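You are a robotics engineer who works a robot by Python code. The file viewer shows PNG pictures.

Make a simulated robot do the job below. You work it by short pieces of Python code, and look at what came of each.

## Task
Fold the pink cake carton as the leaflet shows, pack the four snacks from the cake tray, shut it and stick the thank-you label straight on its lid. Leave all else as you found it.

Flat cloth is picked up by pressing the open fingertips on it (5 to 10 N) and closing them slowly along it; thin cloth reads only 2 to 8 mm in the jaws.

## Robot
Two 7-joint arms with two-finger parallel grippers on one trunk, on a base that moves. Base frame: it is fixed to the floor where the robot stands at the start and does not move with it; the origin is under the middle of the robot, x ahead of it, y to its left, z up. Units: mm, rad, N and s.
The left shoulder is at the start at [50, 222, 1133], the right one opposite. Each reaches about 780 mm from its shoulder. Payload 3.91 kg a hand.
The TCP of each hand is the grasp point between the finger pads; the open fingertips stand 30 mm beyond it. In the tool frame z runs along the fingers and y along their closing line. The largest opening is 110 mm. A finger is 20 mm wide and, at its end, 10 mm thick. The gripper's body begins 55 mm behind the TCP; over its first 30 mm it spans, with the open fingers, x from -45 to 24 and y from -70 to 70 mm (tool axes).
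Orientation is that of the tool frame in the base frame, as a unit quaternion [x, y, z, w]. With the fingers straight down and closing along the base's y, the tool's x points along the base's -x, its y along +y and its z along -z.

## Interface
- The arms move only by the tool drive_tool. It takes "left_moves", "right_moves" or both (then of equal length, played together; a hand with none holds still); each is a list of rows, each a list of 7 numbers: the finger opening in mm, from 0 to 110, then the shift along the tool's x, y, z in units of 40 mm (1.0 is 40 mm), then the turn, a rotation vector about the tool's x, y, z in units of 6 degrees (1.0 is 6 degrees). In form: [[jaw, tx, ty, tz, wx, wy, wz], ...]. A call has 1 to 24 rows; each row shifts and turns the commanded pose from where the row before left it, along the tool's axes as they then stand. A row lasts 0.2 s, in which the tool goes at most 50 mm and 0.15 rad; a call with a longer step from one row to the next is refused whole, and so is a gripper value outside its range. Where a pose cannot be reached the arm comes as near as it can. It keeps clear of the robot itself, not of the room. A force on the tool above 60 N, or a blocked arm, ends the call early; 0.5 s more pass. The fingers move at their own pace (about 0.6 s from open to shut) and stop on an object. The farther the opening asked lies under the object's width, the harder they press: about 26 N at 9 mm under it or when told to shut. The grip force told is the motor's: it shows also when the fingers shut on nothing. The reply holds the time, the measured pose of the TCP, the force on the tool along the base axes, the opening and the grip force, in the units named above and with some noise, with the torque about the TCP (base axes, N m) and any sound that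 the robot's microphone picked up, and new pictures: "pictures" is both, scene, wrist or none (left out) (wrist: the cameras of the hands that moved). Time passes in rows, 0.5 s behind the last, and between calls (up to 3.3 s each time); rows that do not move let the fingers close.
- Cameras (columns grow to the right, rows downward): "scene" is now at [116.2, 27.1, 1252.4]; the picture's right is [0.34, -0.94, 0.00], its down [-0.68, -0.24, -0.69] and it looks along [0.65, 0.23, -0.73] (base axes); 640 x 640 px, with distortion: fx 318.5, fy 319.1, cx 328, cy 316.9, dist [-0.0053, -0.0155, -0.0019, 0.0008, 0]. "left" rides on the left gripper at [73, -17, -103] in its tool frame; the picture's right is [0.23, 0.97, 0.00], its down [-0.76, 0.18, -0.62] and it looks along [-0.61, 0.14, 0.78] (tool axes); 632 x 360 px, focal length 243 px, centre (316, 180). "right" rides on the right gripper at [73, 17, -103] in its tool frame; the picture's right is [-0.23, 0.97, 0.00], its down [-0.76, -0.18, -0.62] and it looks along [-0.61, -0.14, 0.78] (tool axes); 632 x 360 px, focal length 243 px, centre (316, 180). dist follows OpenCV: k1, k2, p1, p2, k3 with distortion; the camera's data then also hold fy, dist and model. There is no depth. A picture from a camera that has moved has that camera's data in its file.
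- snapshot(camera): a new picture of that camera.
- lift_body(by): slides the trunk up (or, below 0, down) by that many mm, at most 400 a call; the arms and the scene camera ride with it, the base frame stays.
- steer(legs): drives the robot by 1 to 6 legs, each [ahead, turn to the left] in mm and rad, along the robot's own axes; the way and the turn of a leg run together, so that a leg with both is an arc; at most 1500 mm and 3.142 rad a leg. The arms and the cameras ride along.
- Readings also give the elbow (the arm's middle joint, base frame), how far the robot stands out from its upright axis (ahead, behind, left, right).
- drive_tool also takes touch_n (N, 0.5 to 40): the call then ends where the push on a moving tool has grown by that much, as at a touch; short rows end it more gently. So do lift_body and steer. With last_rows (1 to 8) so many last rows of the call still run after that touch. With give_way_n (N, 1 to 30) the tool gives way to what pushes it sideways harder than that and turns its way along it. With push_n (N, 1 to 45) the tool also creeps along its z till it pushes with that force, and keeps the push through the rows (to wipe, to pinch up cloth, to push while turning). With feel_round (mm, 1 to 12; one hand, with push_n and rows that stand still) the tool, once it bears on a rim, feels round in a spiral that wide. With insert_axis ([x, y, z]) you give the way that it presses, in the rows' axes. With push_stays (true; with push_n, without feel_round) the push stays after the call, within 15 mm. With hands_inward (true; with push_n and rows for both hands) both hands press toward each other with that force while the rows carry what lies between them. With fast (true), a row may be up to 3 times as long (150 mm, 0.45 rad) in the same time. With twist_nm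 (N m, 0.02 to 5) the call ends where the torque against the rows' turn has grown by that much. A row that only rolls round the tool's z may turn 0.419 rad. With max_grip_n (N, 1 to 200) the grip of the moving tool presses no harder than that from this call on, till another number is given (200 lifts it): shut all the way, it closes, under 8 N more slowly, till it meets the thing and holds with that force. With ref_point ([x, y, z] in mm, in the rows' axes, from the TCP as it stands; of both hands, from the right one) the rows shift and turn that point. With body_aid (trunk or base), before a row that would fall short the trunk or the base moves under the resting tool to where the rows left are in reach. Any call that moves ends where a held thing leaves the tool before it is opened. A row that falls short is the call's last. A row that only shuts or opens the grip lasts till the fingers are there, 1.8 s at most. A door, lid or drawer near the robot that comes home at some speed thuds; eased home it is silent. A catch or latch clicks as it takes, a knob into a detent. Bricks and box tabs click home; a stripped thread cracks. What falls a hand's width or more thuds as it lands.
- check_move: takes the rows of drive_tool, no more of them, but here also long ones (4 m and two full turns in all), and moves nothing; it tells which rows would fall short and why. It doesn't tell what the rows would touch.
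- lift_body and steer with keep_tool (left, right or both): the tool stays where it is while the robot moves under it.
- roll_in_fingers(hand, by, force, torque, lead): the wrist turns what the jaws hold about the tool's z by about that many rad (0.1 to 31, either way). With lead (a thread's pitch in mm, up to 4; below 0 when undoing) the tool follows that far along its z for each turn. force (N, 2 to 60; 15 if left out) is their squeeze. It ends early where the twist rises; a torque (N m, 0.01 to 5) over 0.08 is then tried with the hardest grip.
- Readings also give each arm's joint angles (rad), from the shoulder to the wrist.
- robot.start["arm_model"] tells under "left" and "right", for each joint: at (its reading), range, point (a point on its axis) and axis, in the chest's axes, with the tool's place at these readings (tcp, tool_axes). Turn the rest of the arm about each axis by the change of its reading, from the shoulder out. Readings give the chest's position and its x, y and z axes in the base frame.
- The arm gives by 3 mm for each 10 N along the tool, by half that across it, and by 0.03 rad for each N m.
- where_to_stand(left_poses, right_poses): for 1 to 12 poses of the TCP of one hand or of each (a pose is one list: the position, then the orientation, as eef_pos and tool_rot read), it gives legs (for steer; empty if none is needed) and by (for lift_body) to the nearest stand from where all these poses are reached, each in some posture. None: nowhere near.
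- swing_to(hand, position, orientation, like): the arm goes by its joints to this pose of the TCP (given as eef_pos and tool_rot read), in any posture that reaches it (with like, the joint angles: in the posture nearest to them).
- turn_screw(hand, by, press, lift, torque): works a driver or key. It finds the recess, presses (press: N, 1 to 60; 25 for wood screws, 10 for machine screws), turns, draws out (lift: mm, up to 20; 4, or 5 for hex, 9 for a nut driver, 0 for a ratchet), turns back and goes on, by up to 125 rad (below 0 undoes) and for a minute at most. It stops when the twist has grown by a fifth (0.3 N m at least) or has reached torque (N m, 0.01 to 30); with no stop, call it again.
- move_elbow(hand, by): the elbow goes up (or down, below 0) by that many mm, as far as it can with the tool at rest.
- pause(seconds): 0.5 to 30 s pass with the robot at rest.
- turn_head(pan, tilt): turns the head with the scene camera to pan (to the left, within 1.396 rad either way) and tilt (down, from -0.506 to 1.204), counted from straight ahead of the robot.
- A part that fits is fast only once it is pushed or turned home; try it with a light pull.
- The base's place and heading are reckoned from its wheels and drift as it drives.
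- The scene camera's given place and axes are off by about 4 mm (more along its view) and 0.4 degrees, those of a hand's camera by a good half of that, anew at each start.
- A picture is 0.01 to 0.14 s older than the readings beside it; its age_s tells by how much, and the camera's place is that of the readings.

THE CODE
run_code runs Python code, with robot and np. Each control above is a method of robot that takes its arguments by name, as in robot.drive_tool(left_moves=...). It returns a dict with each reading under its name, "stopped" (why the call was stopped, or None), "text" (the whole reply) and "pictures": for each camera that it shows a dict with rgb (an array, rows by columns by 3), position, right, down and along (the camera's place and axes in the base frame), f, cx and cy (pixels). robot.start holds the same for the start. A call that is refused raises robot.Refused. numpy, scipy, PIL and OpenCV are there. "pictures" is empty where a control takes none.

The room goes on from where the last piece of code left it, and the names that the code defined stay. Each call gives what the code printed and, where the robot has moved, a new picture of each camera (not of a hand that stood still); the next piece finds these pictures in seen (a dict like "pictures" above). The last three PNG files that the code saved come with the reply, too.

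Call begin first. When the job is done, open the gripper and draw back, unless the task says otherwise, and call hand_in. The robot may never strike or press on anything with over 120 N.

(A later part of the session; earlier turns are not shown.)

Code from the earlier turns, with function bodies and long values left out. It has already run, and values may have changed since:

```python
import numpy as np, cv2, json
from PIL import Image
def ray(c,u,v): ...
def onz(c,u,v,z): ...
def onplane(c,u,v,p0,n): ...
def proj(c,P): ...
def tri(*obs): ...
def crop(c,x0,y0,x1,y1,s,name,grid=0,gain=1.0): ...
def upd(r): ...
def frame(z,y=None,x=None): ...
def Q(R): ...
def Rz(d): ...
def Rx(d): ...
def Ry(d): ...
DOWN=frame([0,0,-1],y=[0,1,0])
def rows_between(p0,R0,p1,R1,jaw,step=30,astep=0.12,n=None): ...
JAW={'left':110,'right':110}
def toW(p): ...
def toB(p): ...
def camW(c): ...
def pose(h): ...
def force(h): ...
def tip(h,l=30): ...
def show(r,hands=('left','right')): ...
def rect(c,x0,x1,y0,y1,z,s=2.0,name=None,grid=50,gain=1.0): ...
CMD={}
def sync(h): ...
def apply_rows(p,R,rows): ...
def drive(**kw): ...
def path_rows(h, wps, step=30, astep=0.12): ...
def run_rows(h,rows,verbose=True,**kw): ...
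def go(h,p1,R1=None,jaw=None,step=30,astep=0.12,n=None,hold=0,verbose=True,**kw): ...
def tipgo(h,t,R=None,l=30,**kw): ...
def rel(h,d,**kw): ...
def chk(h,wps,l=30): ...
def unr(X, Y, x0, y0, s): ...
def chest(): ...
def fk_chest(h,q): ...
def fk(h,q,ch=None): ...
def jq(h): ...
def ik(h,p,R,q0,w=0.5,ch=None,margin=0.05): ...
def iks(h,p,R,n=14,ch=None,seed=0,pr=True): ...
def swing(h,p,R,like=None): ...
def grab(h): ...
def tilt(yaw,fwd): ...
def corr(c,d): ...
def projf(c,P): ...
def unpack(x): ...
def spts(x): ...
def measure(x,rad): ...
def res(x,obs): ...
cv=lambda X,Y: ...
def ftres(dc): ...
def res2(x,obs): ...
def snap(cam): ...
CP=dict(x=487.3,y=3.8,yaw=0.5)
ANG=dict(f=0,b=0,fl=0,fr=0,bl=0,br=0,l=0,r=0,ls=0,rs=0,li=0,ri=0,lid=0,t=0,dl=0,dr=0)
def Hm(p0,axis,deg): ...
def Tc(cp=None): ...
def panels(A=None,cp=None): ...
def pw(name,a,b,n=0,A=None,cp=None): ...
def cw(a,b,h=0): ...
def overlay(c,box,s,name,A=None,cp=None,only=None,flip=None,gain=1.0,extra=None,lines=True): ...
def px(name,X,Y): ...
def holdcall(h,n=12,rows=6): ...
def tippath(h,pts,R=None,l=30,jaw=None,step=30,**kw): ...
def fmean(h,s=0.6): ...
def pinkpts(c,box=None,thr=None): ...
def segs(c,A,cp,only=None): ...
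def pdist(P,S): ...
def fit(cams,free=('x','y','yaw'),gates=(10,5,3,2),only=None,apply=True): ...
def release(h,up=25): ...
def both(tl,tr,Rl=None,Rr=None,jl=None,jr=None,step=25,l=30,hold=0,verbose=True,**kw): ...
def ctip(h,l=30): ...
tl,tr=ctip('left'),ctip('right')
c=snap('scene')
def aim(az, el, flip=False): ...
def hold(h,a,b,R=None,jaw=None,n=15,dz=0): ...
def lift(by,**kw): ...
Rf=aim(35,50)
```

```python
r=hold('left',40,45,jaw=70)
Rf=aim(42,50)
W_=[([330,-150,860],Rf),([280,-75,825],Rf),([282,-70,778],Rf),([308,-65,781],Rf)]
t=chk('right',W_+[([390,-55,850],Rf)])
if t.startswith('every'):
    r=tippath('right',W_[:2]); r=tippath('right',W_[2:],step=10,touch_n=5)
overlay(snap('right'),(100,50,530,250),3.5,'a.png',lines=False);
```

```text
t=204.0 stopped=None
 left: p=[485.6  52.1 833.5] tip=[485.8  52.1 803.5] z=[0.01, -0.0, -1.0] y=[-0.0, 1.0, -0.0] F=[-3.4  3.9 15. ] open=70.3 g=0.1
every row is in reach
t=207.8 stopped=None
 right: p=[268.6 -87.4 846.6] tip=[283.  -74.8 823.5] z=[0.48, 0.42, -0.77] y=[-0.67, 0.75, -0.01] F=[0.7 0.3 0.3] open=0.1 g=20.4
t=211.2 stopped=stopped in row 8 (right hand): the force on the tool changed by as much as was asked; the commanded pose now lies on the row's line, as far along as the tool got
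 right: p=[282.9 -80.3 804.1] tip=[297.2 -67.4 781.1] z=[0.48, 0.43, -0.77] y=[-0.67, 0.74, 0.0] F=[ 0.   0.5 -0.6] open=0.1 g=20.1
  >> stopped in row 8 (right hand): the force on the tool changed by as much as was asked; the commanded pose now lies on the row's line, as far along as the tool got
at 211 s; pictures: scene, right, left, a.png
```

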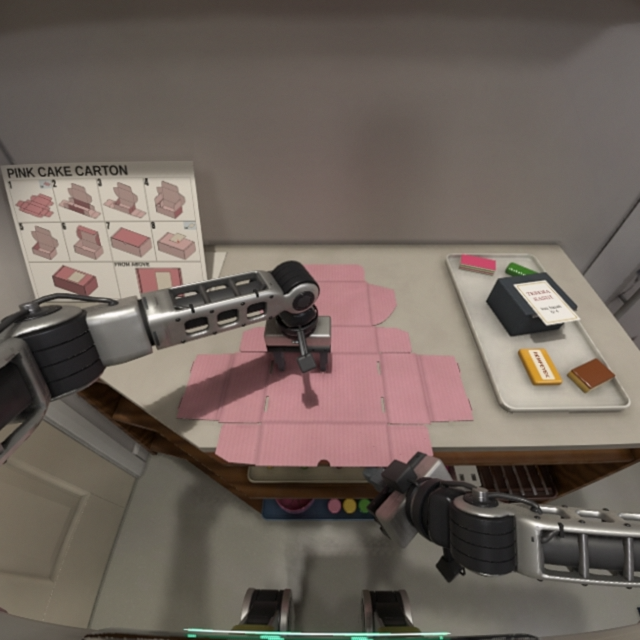

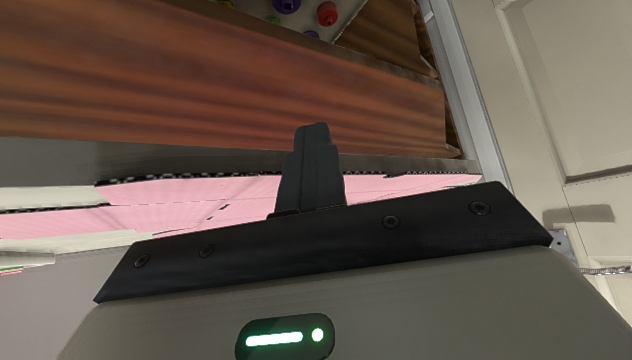

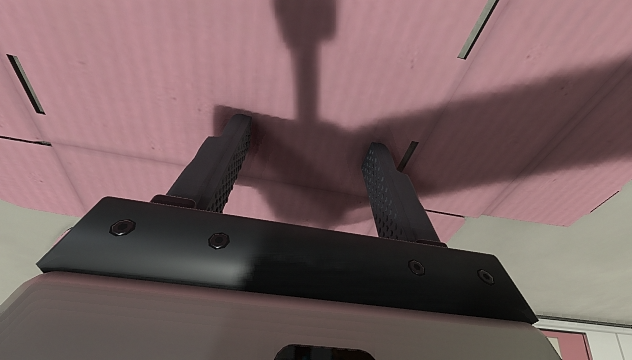

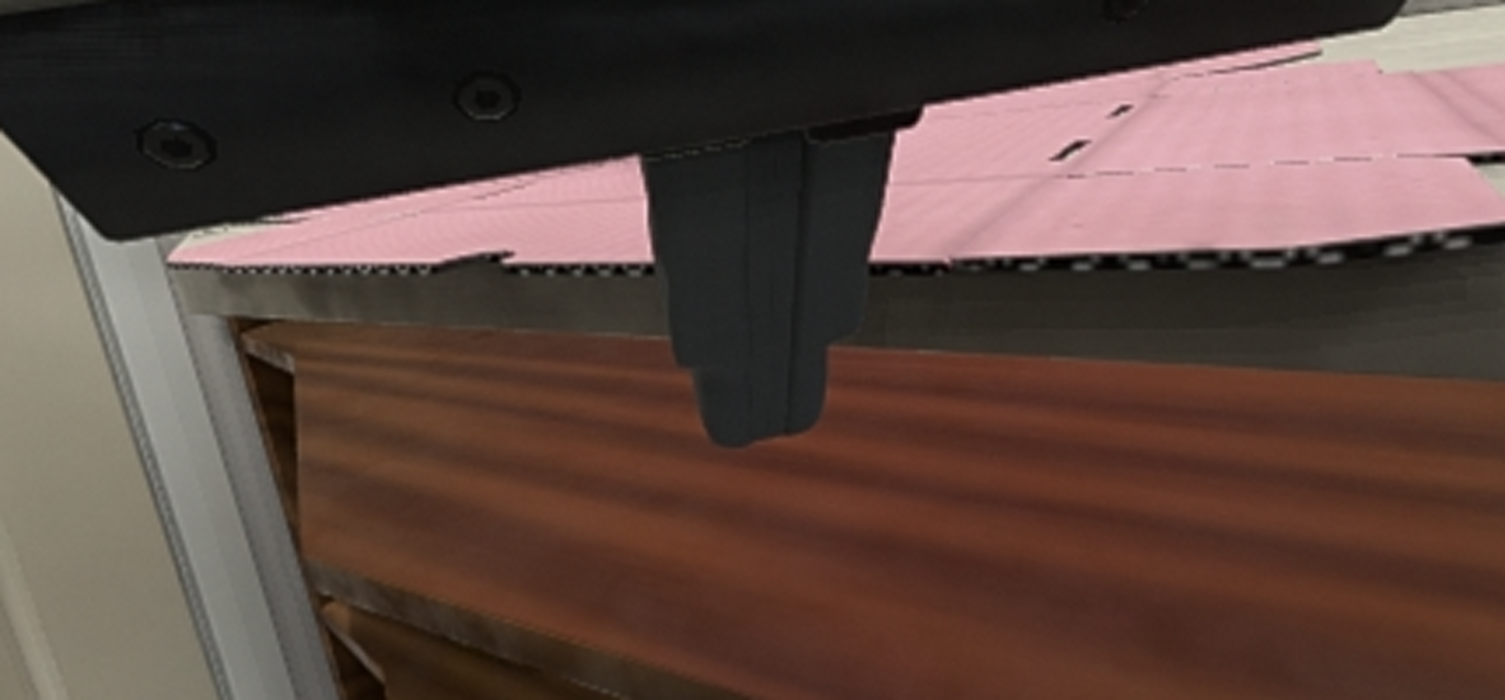

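```python
for t in [[298,-66,790],[301,-66,800],[307,-65,808],[318,-65,815],[330,-63,822]]:
    r=tipgo('right',t,step=6,verbose=False); F=fmean('right',1.0); print(t,tip('right'),F,r['stopped'])
c=snap('scene');ANG['f']=35;fit([c],('x','y','yaw','f'))
overlay(c,(150,250,500,500),4,'a.png');
```

```text
[298, -66, 790] [296.6 -67.3 790. ] [-1.1 -1.4 -1.2] None
[301, -66, 800] [299.  -67.4 797.8] [-2.6 -1.9 -2.3] None
[307, -65, 808] [304.2 -67.2 804.7] [-6.5 -4.8 -0.9] None
[318, -65, 815] [312.1 -67.4 812.7] [-9.8 -5.8  0.4] None
[330, -63, 822] [324.6 -64.8 820.8] [-8.9 -3.3  1.9] None
{'x': 455.5, 'y': 6.8, 'yaw': 1.7, 'f': 35.6} n [641] of [1921] med 0.2
at 220 s; pictures: scene, right, a.png
```

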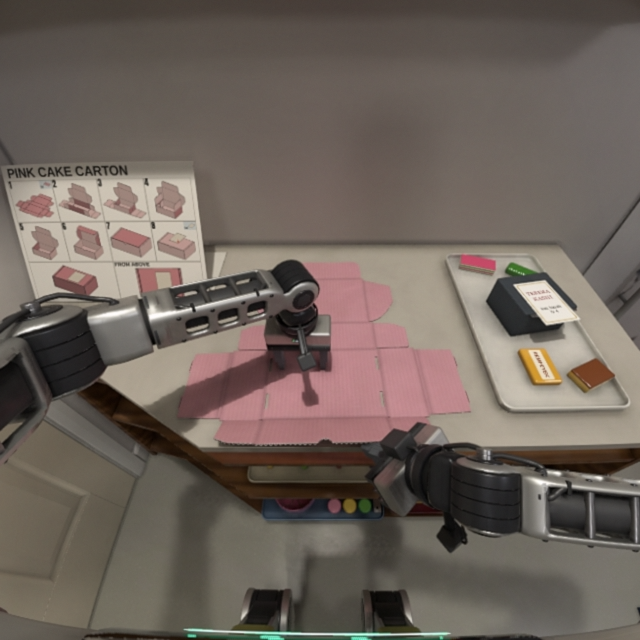

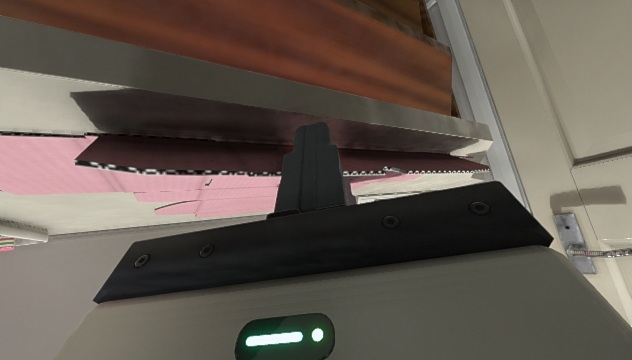

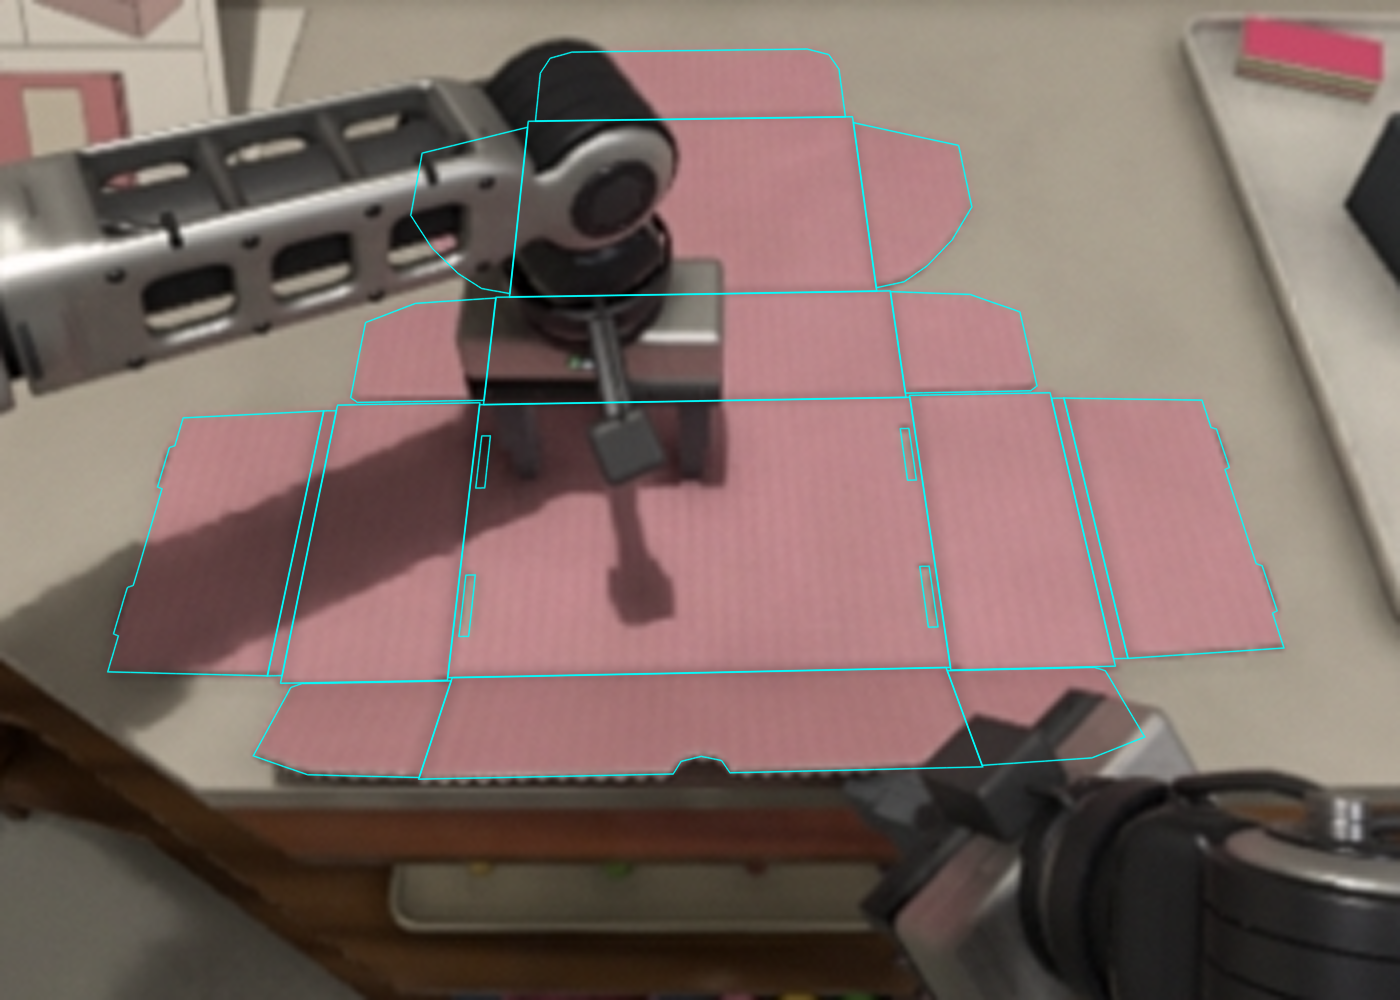

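```python
r=tipgo('right',[300,-65,812],step=6)
c=snap('scene');c2=snap('right');ANG['f']=18;fit([c,c2],('x','y','yaw','f'))
overlay(c,(150,250,500,500),4,'a.png');overlay(c2,(0,80,632,260),2.5,'b.png');
```

```text
t=222.7 stopped=None
 right: p=[284.3 -77.5 834.6] tip=[298.6 -64.6 811.6] z=[0.48, 0.43, -0.77] y=[-0.67, 0.74, 0.0] F=[-0.3  0.2  0.3] open=0.1 g=20.0
{'x': 447.9, 'y': 6.2, 'yaw': 0.8, 'f': 24.0} n [550, 534] of [1914, 1232] med 0.98
at 223 s; pictures: scene, right, a.png, b.png
```

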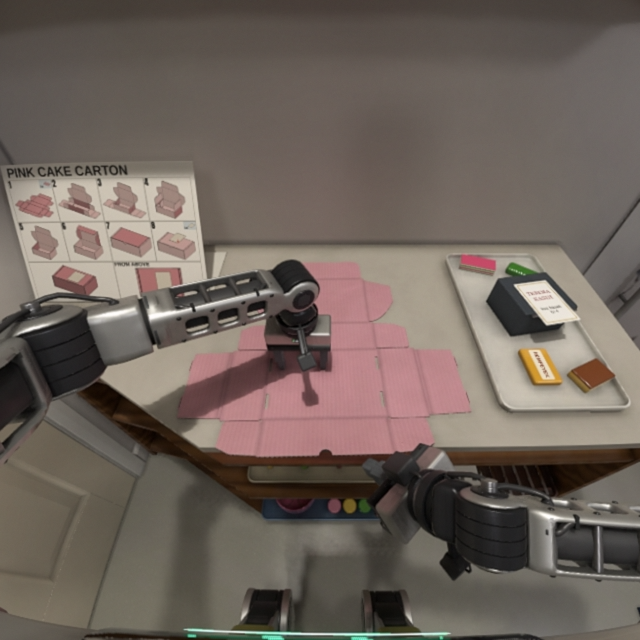

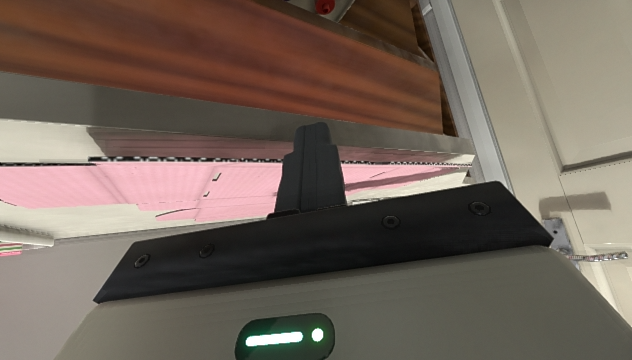

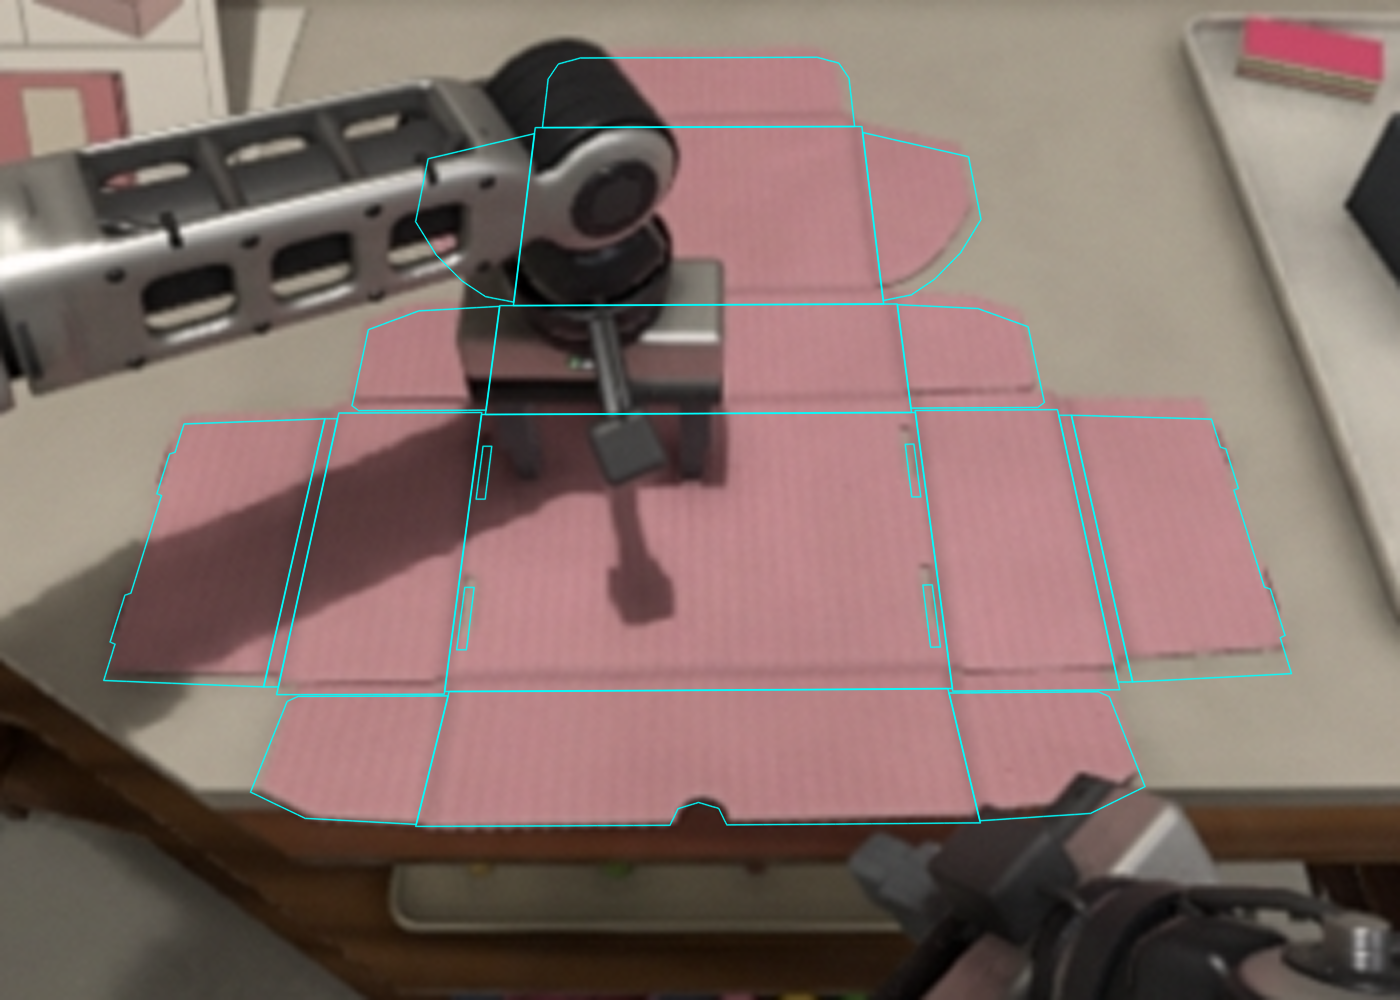

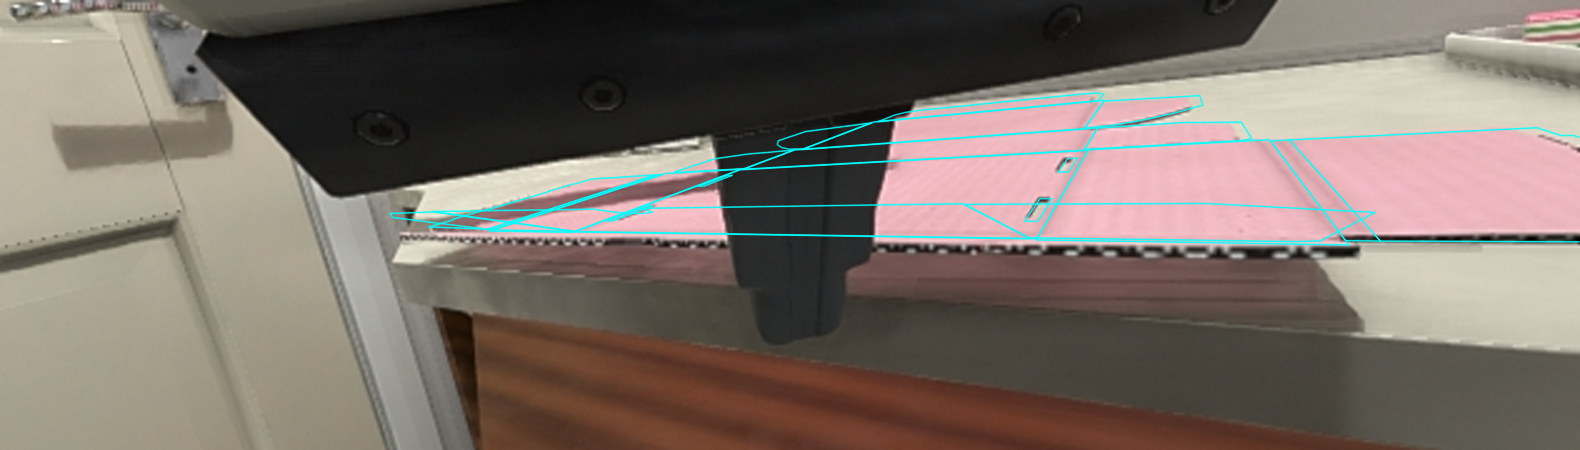

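```python
CP.update(x=455.5,y=6.8,yaw=1.7);ANG['f']=14;fit([c],('f',),gates=(4,3,2))
overlay(c2,(0,80,632,260),2.5,'b.png');
```

```text
{'f': 15.0} n [683] of [1914] med 0.19
at 223 s; pictures: b.png
```

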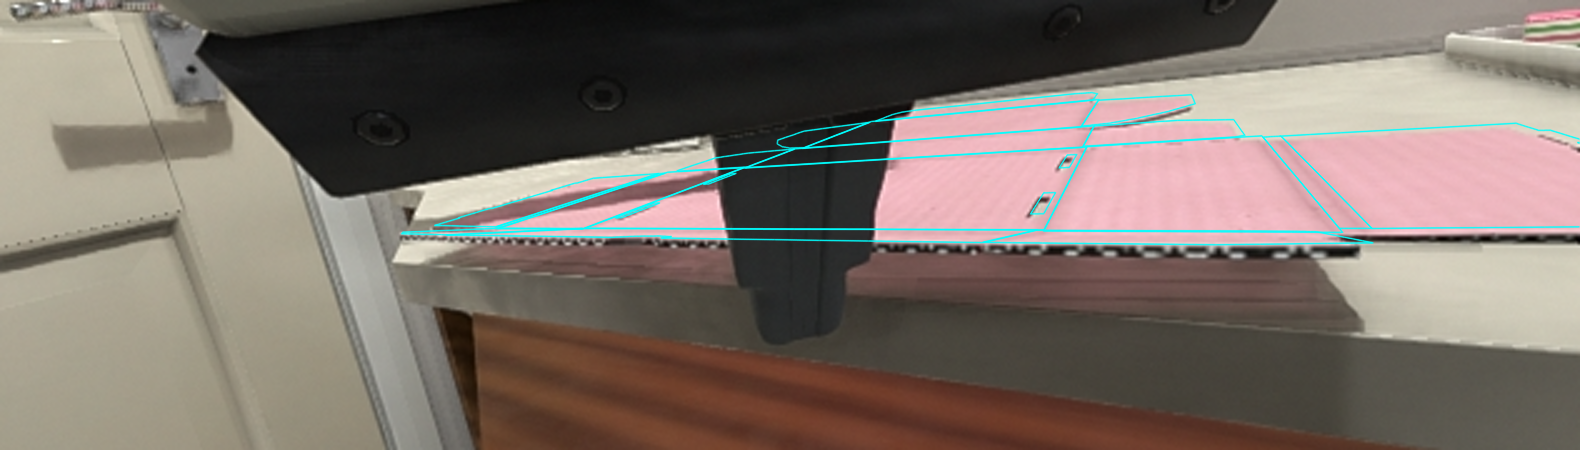

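```python
def fw(th,rho,n,b):
    t=np.radians(th); return cw(-73.3-rho*np.cos(t)-n*np.sin(t),b,1.3+rho*np.sin(t)-n*np.cos(t))
Rf=aim(40,38)
r=tippath('right',[(fw(10,85,14,-65),Rf),(fw(10,68,16,-60),Rf)],step=10)
for ths in ([(20,67),(30,66),(40,65),(50,62)],[(60,58),(70,55)],[(80,55),(90,55)]):
    r=tippath('right',[fw(th,rho,14,-60) for th,rho in ths],verbose=False); print(ths[-1],tip('right'),fmean('right',1.0),r['stopped'])
c=snap('scene');ANG['f']=90;fit([c],('f',),gates=(8,4,3,2));fit([c],('x','y','yaw','f'),gates=(3,2))
overlay(c,(150,250,500,500),4,'a.png')
r=tippath('right',[fw(th,55,14,-60) for th in (75,60,45)])
c=snap('scene');ANG['f']=62;fit([c],('f',),gates=(12,8,4,3,2))
overlay(c,(150,250,500,500),4,'b.png');
```

```text
t=224.0 stopped=None
 right: p=[296.1 -70.8 814.4] tip=[314.1 -55.5 795.9] z=[0.6, 0.51, -0.62] y=[-0.65, 0.76, -0.0] F=[-0.1  0.3 -0.7] open=0.1 g=20.2
(50, 62) [330.7 -57.5 836.5] [-3.5 -0.2 -1.9] None
(70, 55) [348.1 -56.8 848. ] [-5.4 -1.   1.5] None
(90, 55) [367.8 -55.4 855. ] [-3.1 -0.2 -3.2] None
{'f': 84.6} n [762] of [2055] med 0.31
{'x': 455.7, 'y': 6.5, 'yaw': 1.8, 'f': 84.4} n [764] of [2055] med 0.3
t=230.4 stopped=None
 right: p=[315.9 -72.6 846.7] tip=[334.  -57.4 828.2] z=[0.6, 0.5, -0.62] y=[-0.64, 0.77, -0.0] F=[-0.3  0.6  0.7] open=0.1 g=19.9
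{'f': 53.6} n [684] of [1972] med 0.2
at 230 s; pictures: scene, right, a.png, b.png
```

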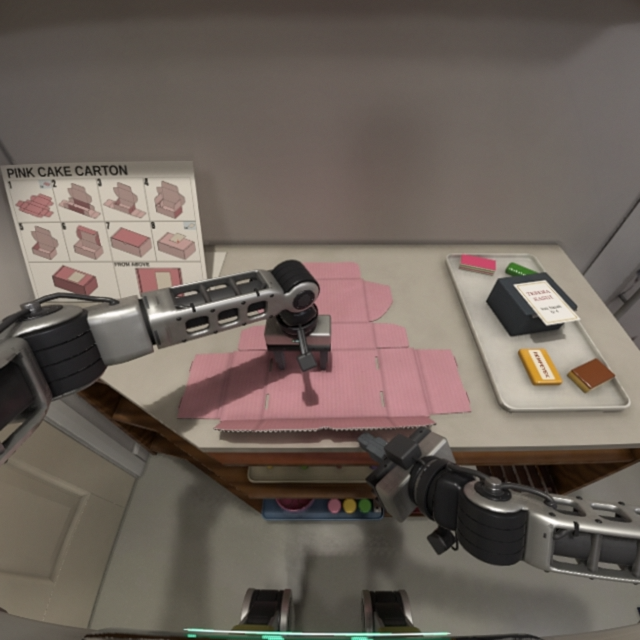

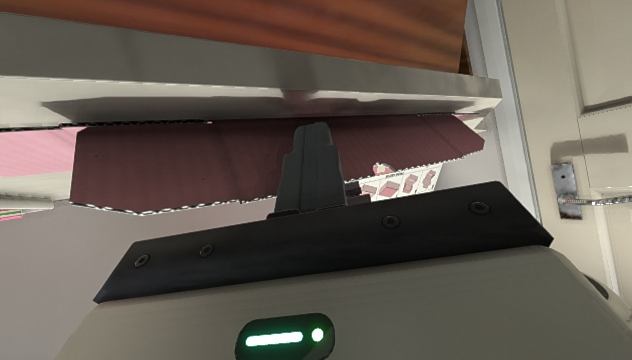

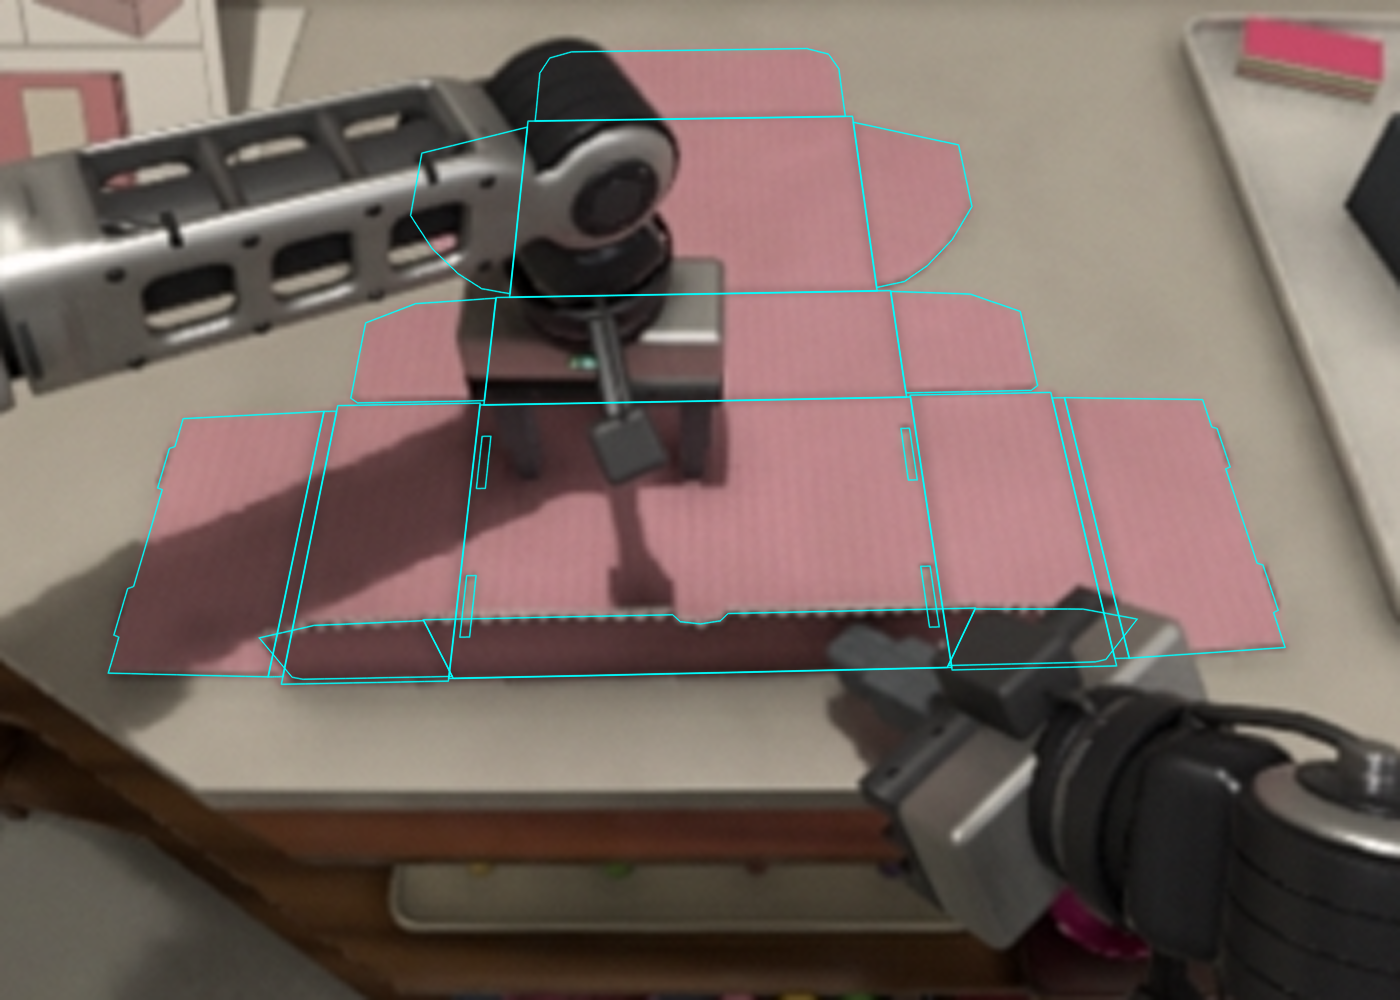

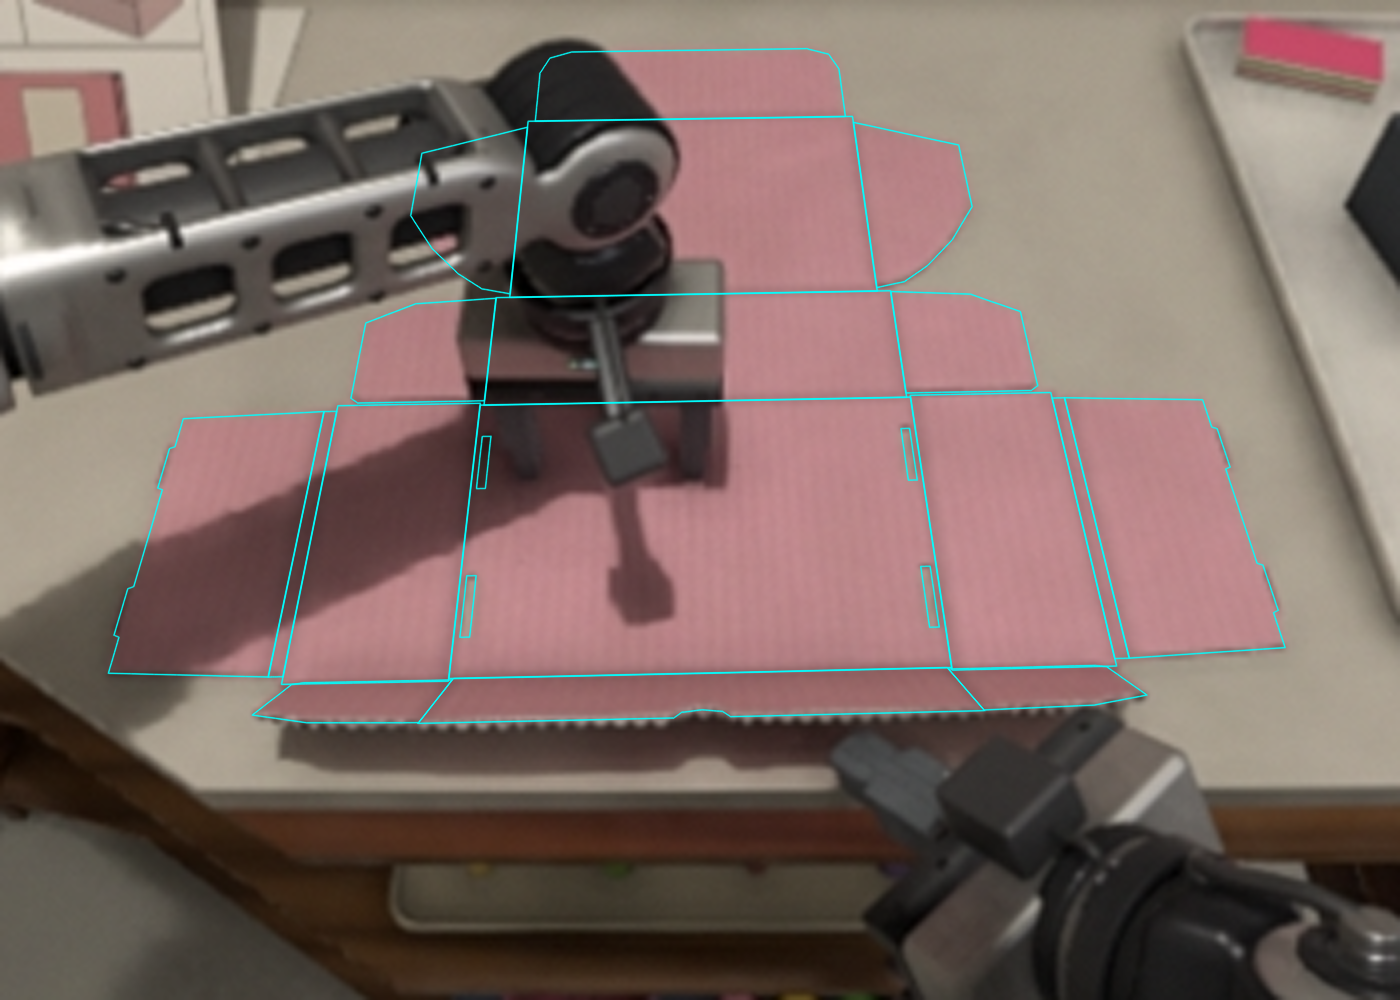

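```python
def fw(th,rho,n,b):
    t=np.radians(th); return cw(-73.3-rho*np.cos(t)-n*np.sin(t),b,1.3+rho*np.sin(t)-n*np.cos(t))
r=tippath('right',[fw(th,55,11,-60) for th in (60,75,90,100,110,118,125)]); print(fmean('right',1.0))
c=snap('scene');ANG['f']=120;fit([c],('f',),gates=(8,4,3,2));fit([c],('x','y','yaw','f'),gates=(3,2))
overlay(c,(150,250,500,500),4,'a.png')
r=tippath('right',[fw(th,55,14,-60) for th in (110,95,80,65)])
c=snap('scene');ANG['f']=85;fit([c],('f',),gates=(12,8,4,3,2))
overlay(c,(150,250,500,500),4,'b.png');
```

```text
t=232.2 stopped=None
 right: p=[384.6 -69.4 870. ] tip=[402.5 -54.3 851.3] z=[0.6, 0.5, -0.62] y=[-0.64, 0.77, 0.0] F=[-5.2 -2.4 -3. ] open=0.1 g=20.7
[-3.8 -0.5 -1. ]
{'f': 119.4} n [567] of [2057] med 0.51
{'x': 455.7, 'y': 6.0, 'yaw': 2.2, 'f': 118.0} n [570] of [2057] med 0.28
t=234.3 stopped=None
 right: p=[329.4 -73.6 862.3] tip=[347.5 -58.5 843.8] z=[0.6, 0.51, -0.62] y=[-0.64, 0.76, -0.0] F=[ 0.1  0.5 -0.2] open=0.1 g=20.8
{'f': 79.8} n [767] of [1860] med 0.36
at 234 s; pictures: scene, right, a.png, b.png
```

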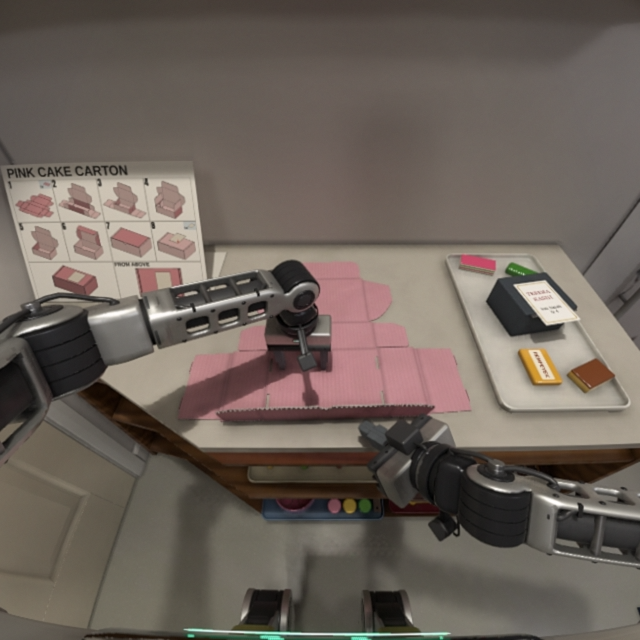

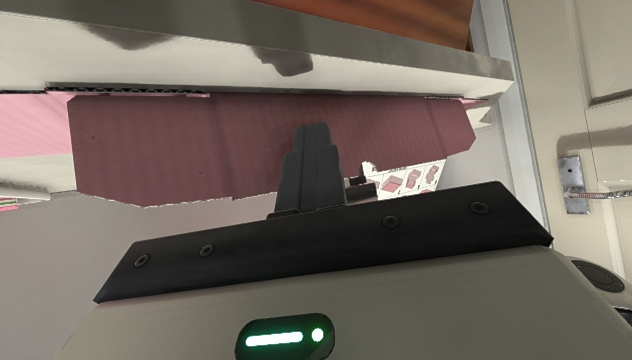

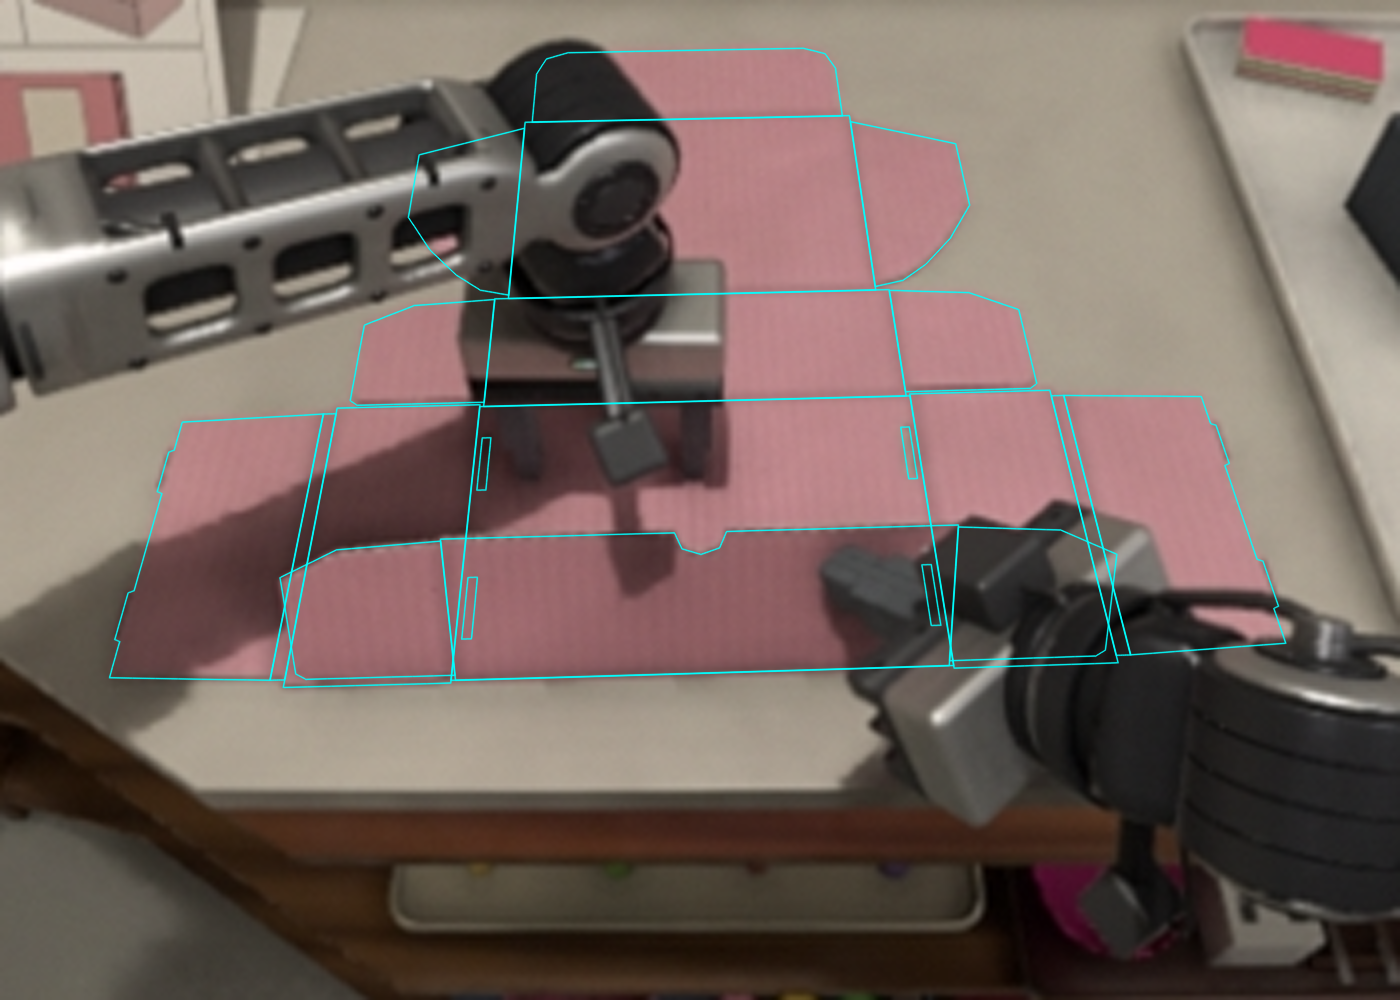

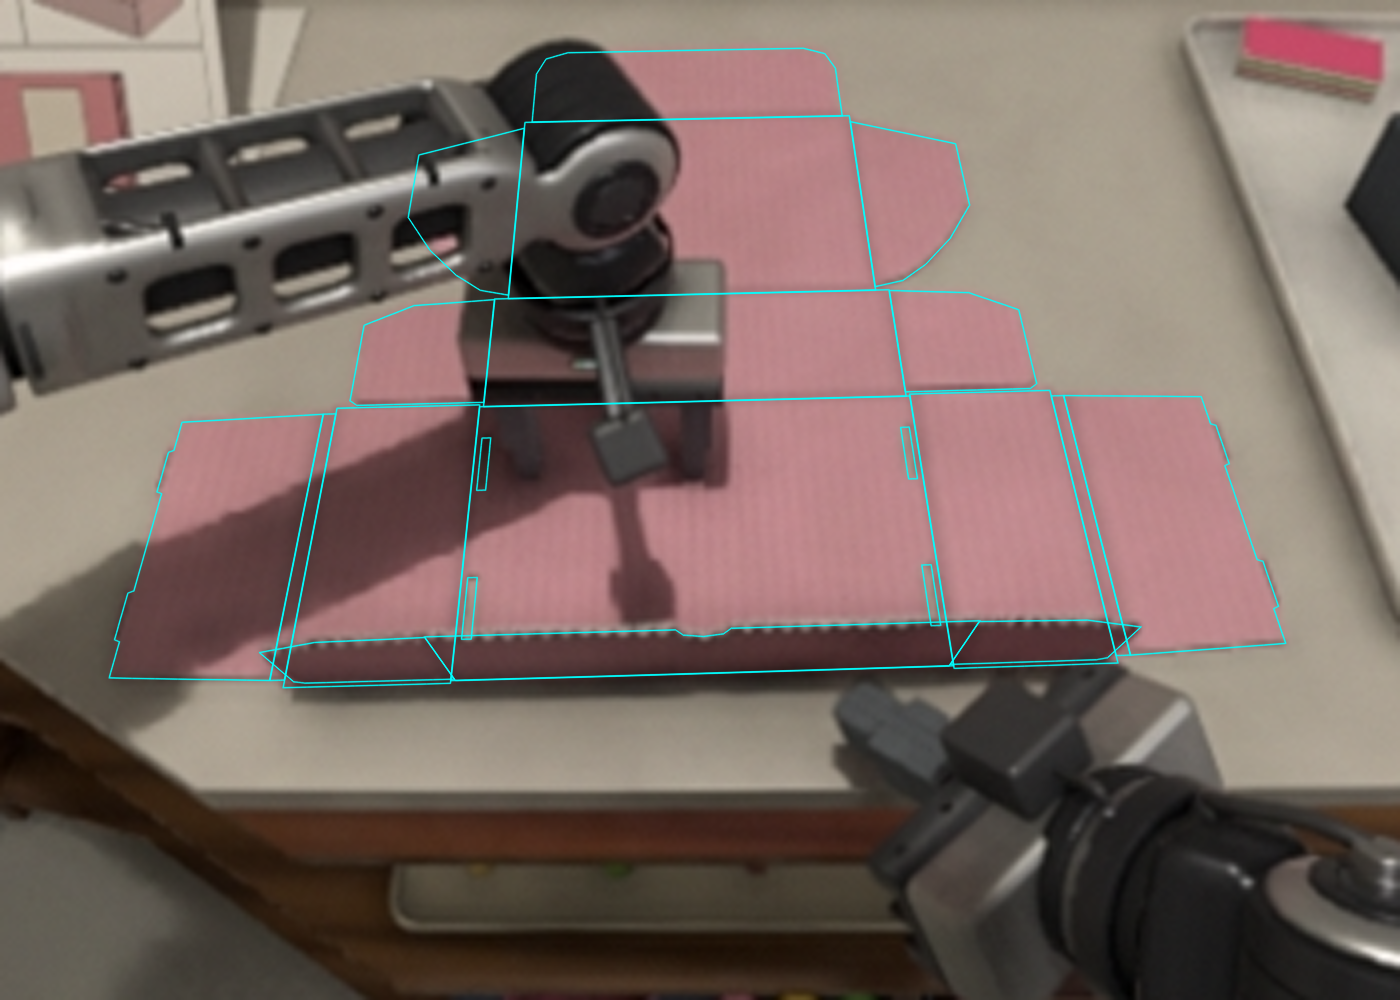

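```python
r=tippath('right',[fw(th,55,11,-60) for th in (75,90,100,110,120,128,134,138)]); print(fmean('right',1.0))
c=snap('scene');ANG['f']=132;fit([c],('f',),gates=(8,4,3,2));fit([c],('x','y','yaw','f'),gates=(3,2))
r=tippath('right',[fw(th,55,14,-60) for th in (125,110,95,80,65)])
c=snap('scene');ANG['f']=90;fit([c],('f',),gates=(12,8,4,3,2))
overlay(c,(150,250,500,500),4,'b.png');
```

```text
t=236.2 stopped=None
 right: p=[396.1 -70.2 865.5] tip=[414.  -55.  846.8] z=[0.6, 0.5, -0.62] y=[-0.64, 0.77, 0.0] F=[-6.3 -1.6 -0.7] open=0.1 g=20.4
[-6.3 -1.2  0.2]
{'f': 135.1} n [546] of [1945] med 0.26
{'x': 455.6, 'y': 5.9, 'yaw': 2.2, 'f': 135.6} n [545] of [1945] med 0.27
t=238.6 stopped=None
 right: p=[329.6 -74.9 863.4] tip=[347.7 -59.8 844.8] z=[0.6, 0.5, -0.62] y=[-0.64, 0.77, -0.0] F=[ 0.5 -0.4  0.4] open=0.1 g=20.5
{'f': 91.1} n [667] of [1779] med 0.25
at 239 s; pictures: scene, b.png
```

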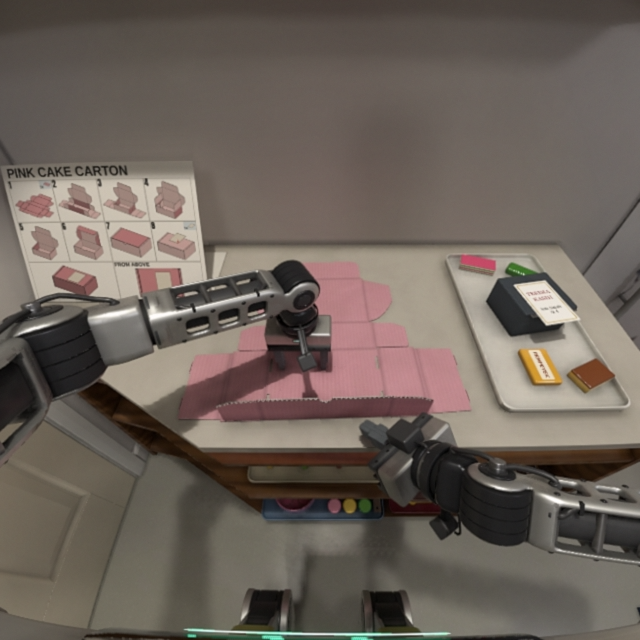

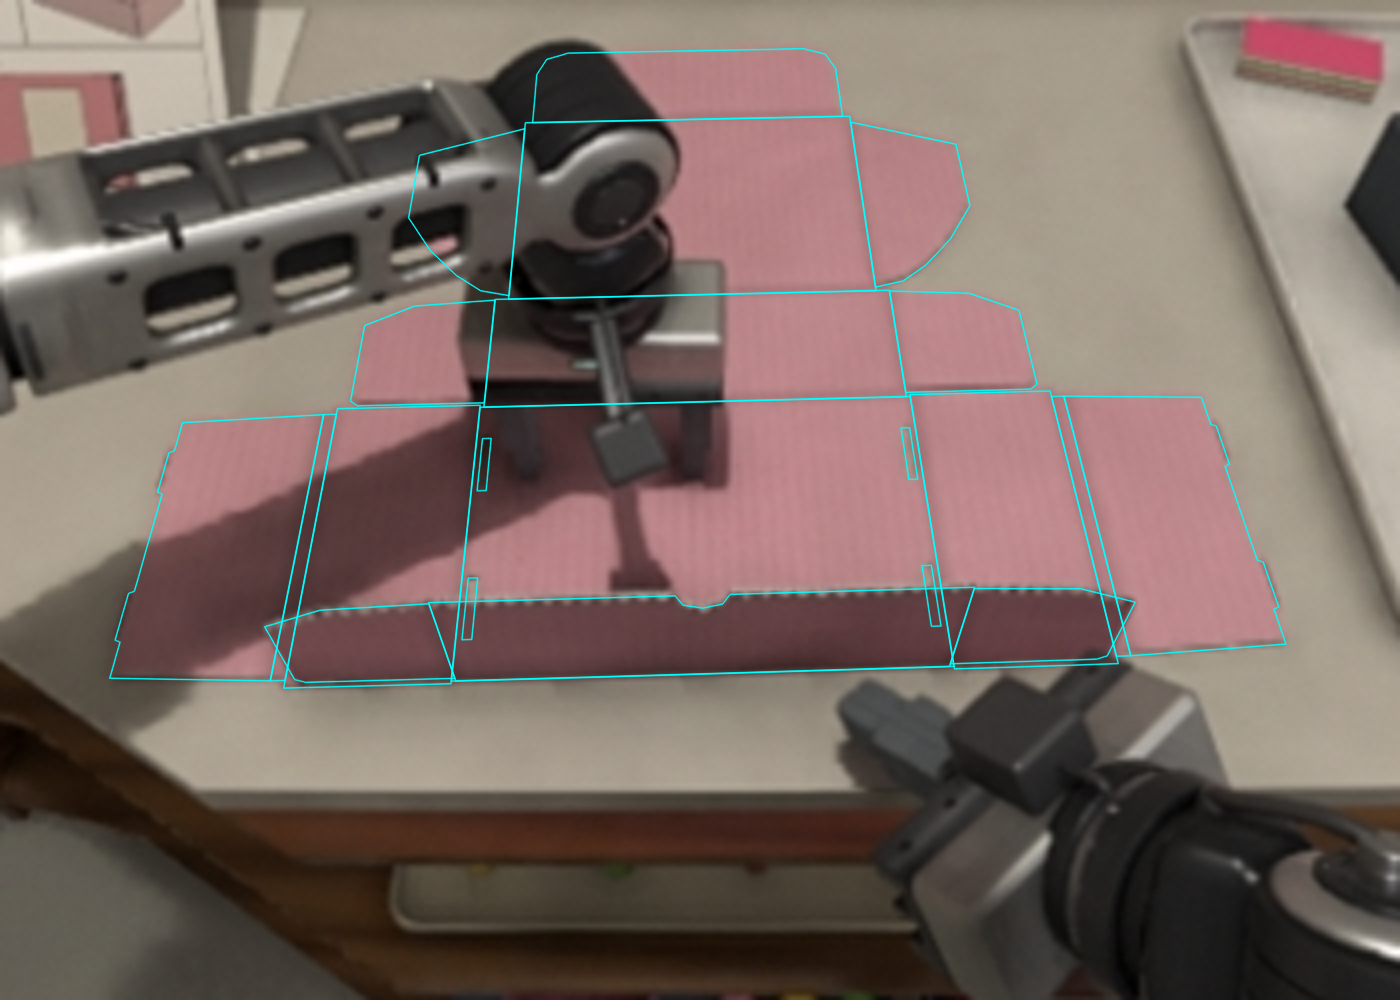

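```python
r=tipgo('right',[335,-150,900],aim(40,55))
r=tipgo('right',[380,-270,950],DOWN)
c=snap('right');p_,R_=pose('right')
def rectplane(c,o,ex,ey,xr,yr,s,name,grid=10,gain=1.6):
    xs=np.arange(*xr,1/s);ys=np.arange(*yr,1/s);X,Y=np.meshgrid(xs,ys)
    P=o+X.reshape(-1,1)*ex+Y.reshape(-1,1)*ey;u=projf(c,P)
    im=cv2.remap(c['rgb'],u[:,0].reshape(X.shape).astype(np.float32),u[:,1].reshape(X.shape).astype(np.float32),cv2.INTER_CUBIC)
    im=np.ascontiguousarray(np.clip(im*gain,0,255).astype(np.uint8))
    for gx in np.arange(np.ceil(xr[0]/grid)*grid,xr[1],grid):
        cv2.putText(im,str(int(gx)),(int((gx-xr[0])*s)-10,12),0,0.4,(0,0,255),1)
        for gy in np.arange(np.ceil(yr[0]/grid)*grid,yr[1],grid):
            cv2.drawMarker(im,(int((gx-xr[0])*s),int((gy-yr[0])*s)),(0,120,255),cv2.MARKER_CROSS,7,1)
    for gy in np.arange(np.ceil(yr[0]/grid)*grid,yr[1],grid): cv2.putText(im,str(int(gy)),(2,int((gy-yr[0])*s)+4),0,0.4,(0,0,255),1)
    Image.fromarray(im).save(name);return im
rectplane(c,p_+10*R_[:,0],R_[:,1],R_[:,2],(-50,50),(-60,40),8,'a.png')
c=snap('scene');p_,R_=pose('left')
rectplane(c,p_+24*R_[:,0],-R_[:,1],R_[:,2],(-120,120),(-280,40),3,'b.png',grid=20,gain=1.3);
```

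```text
t=240.0 stopped=None
 right: p=[ 321.2 -160.   924. ] tip=[ 334.5 -148.9  899.5] z=[0.44, 0.37, -0.82] y=[-0.64, 0.77, 0.0] F=[-0.1  0.6 -0.8] open=0.1 g=20.3
t=242.0 stopped=None
 right: p=[ 379.2 -269.7  979.6] tip=[ 379.2 -269.6  949.6] z=[0.0, 0.0, -1.0] y=[0.0, 1.0, 0.0] F=[-0.4  0.9  0.3] open=0.1 g=20.2
at 242 s; pictures: scene, right, a.png, b.png
```

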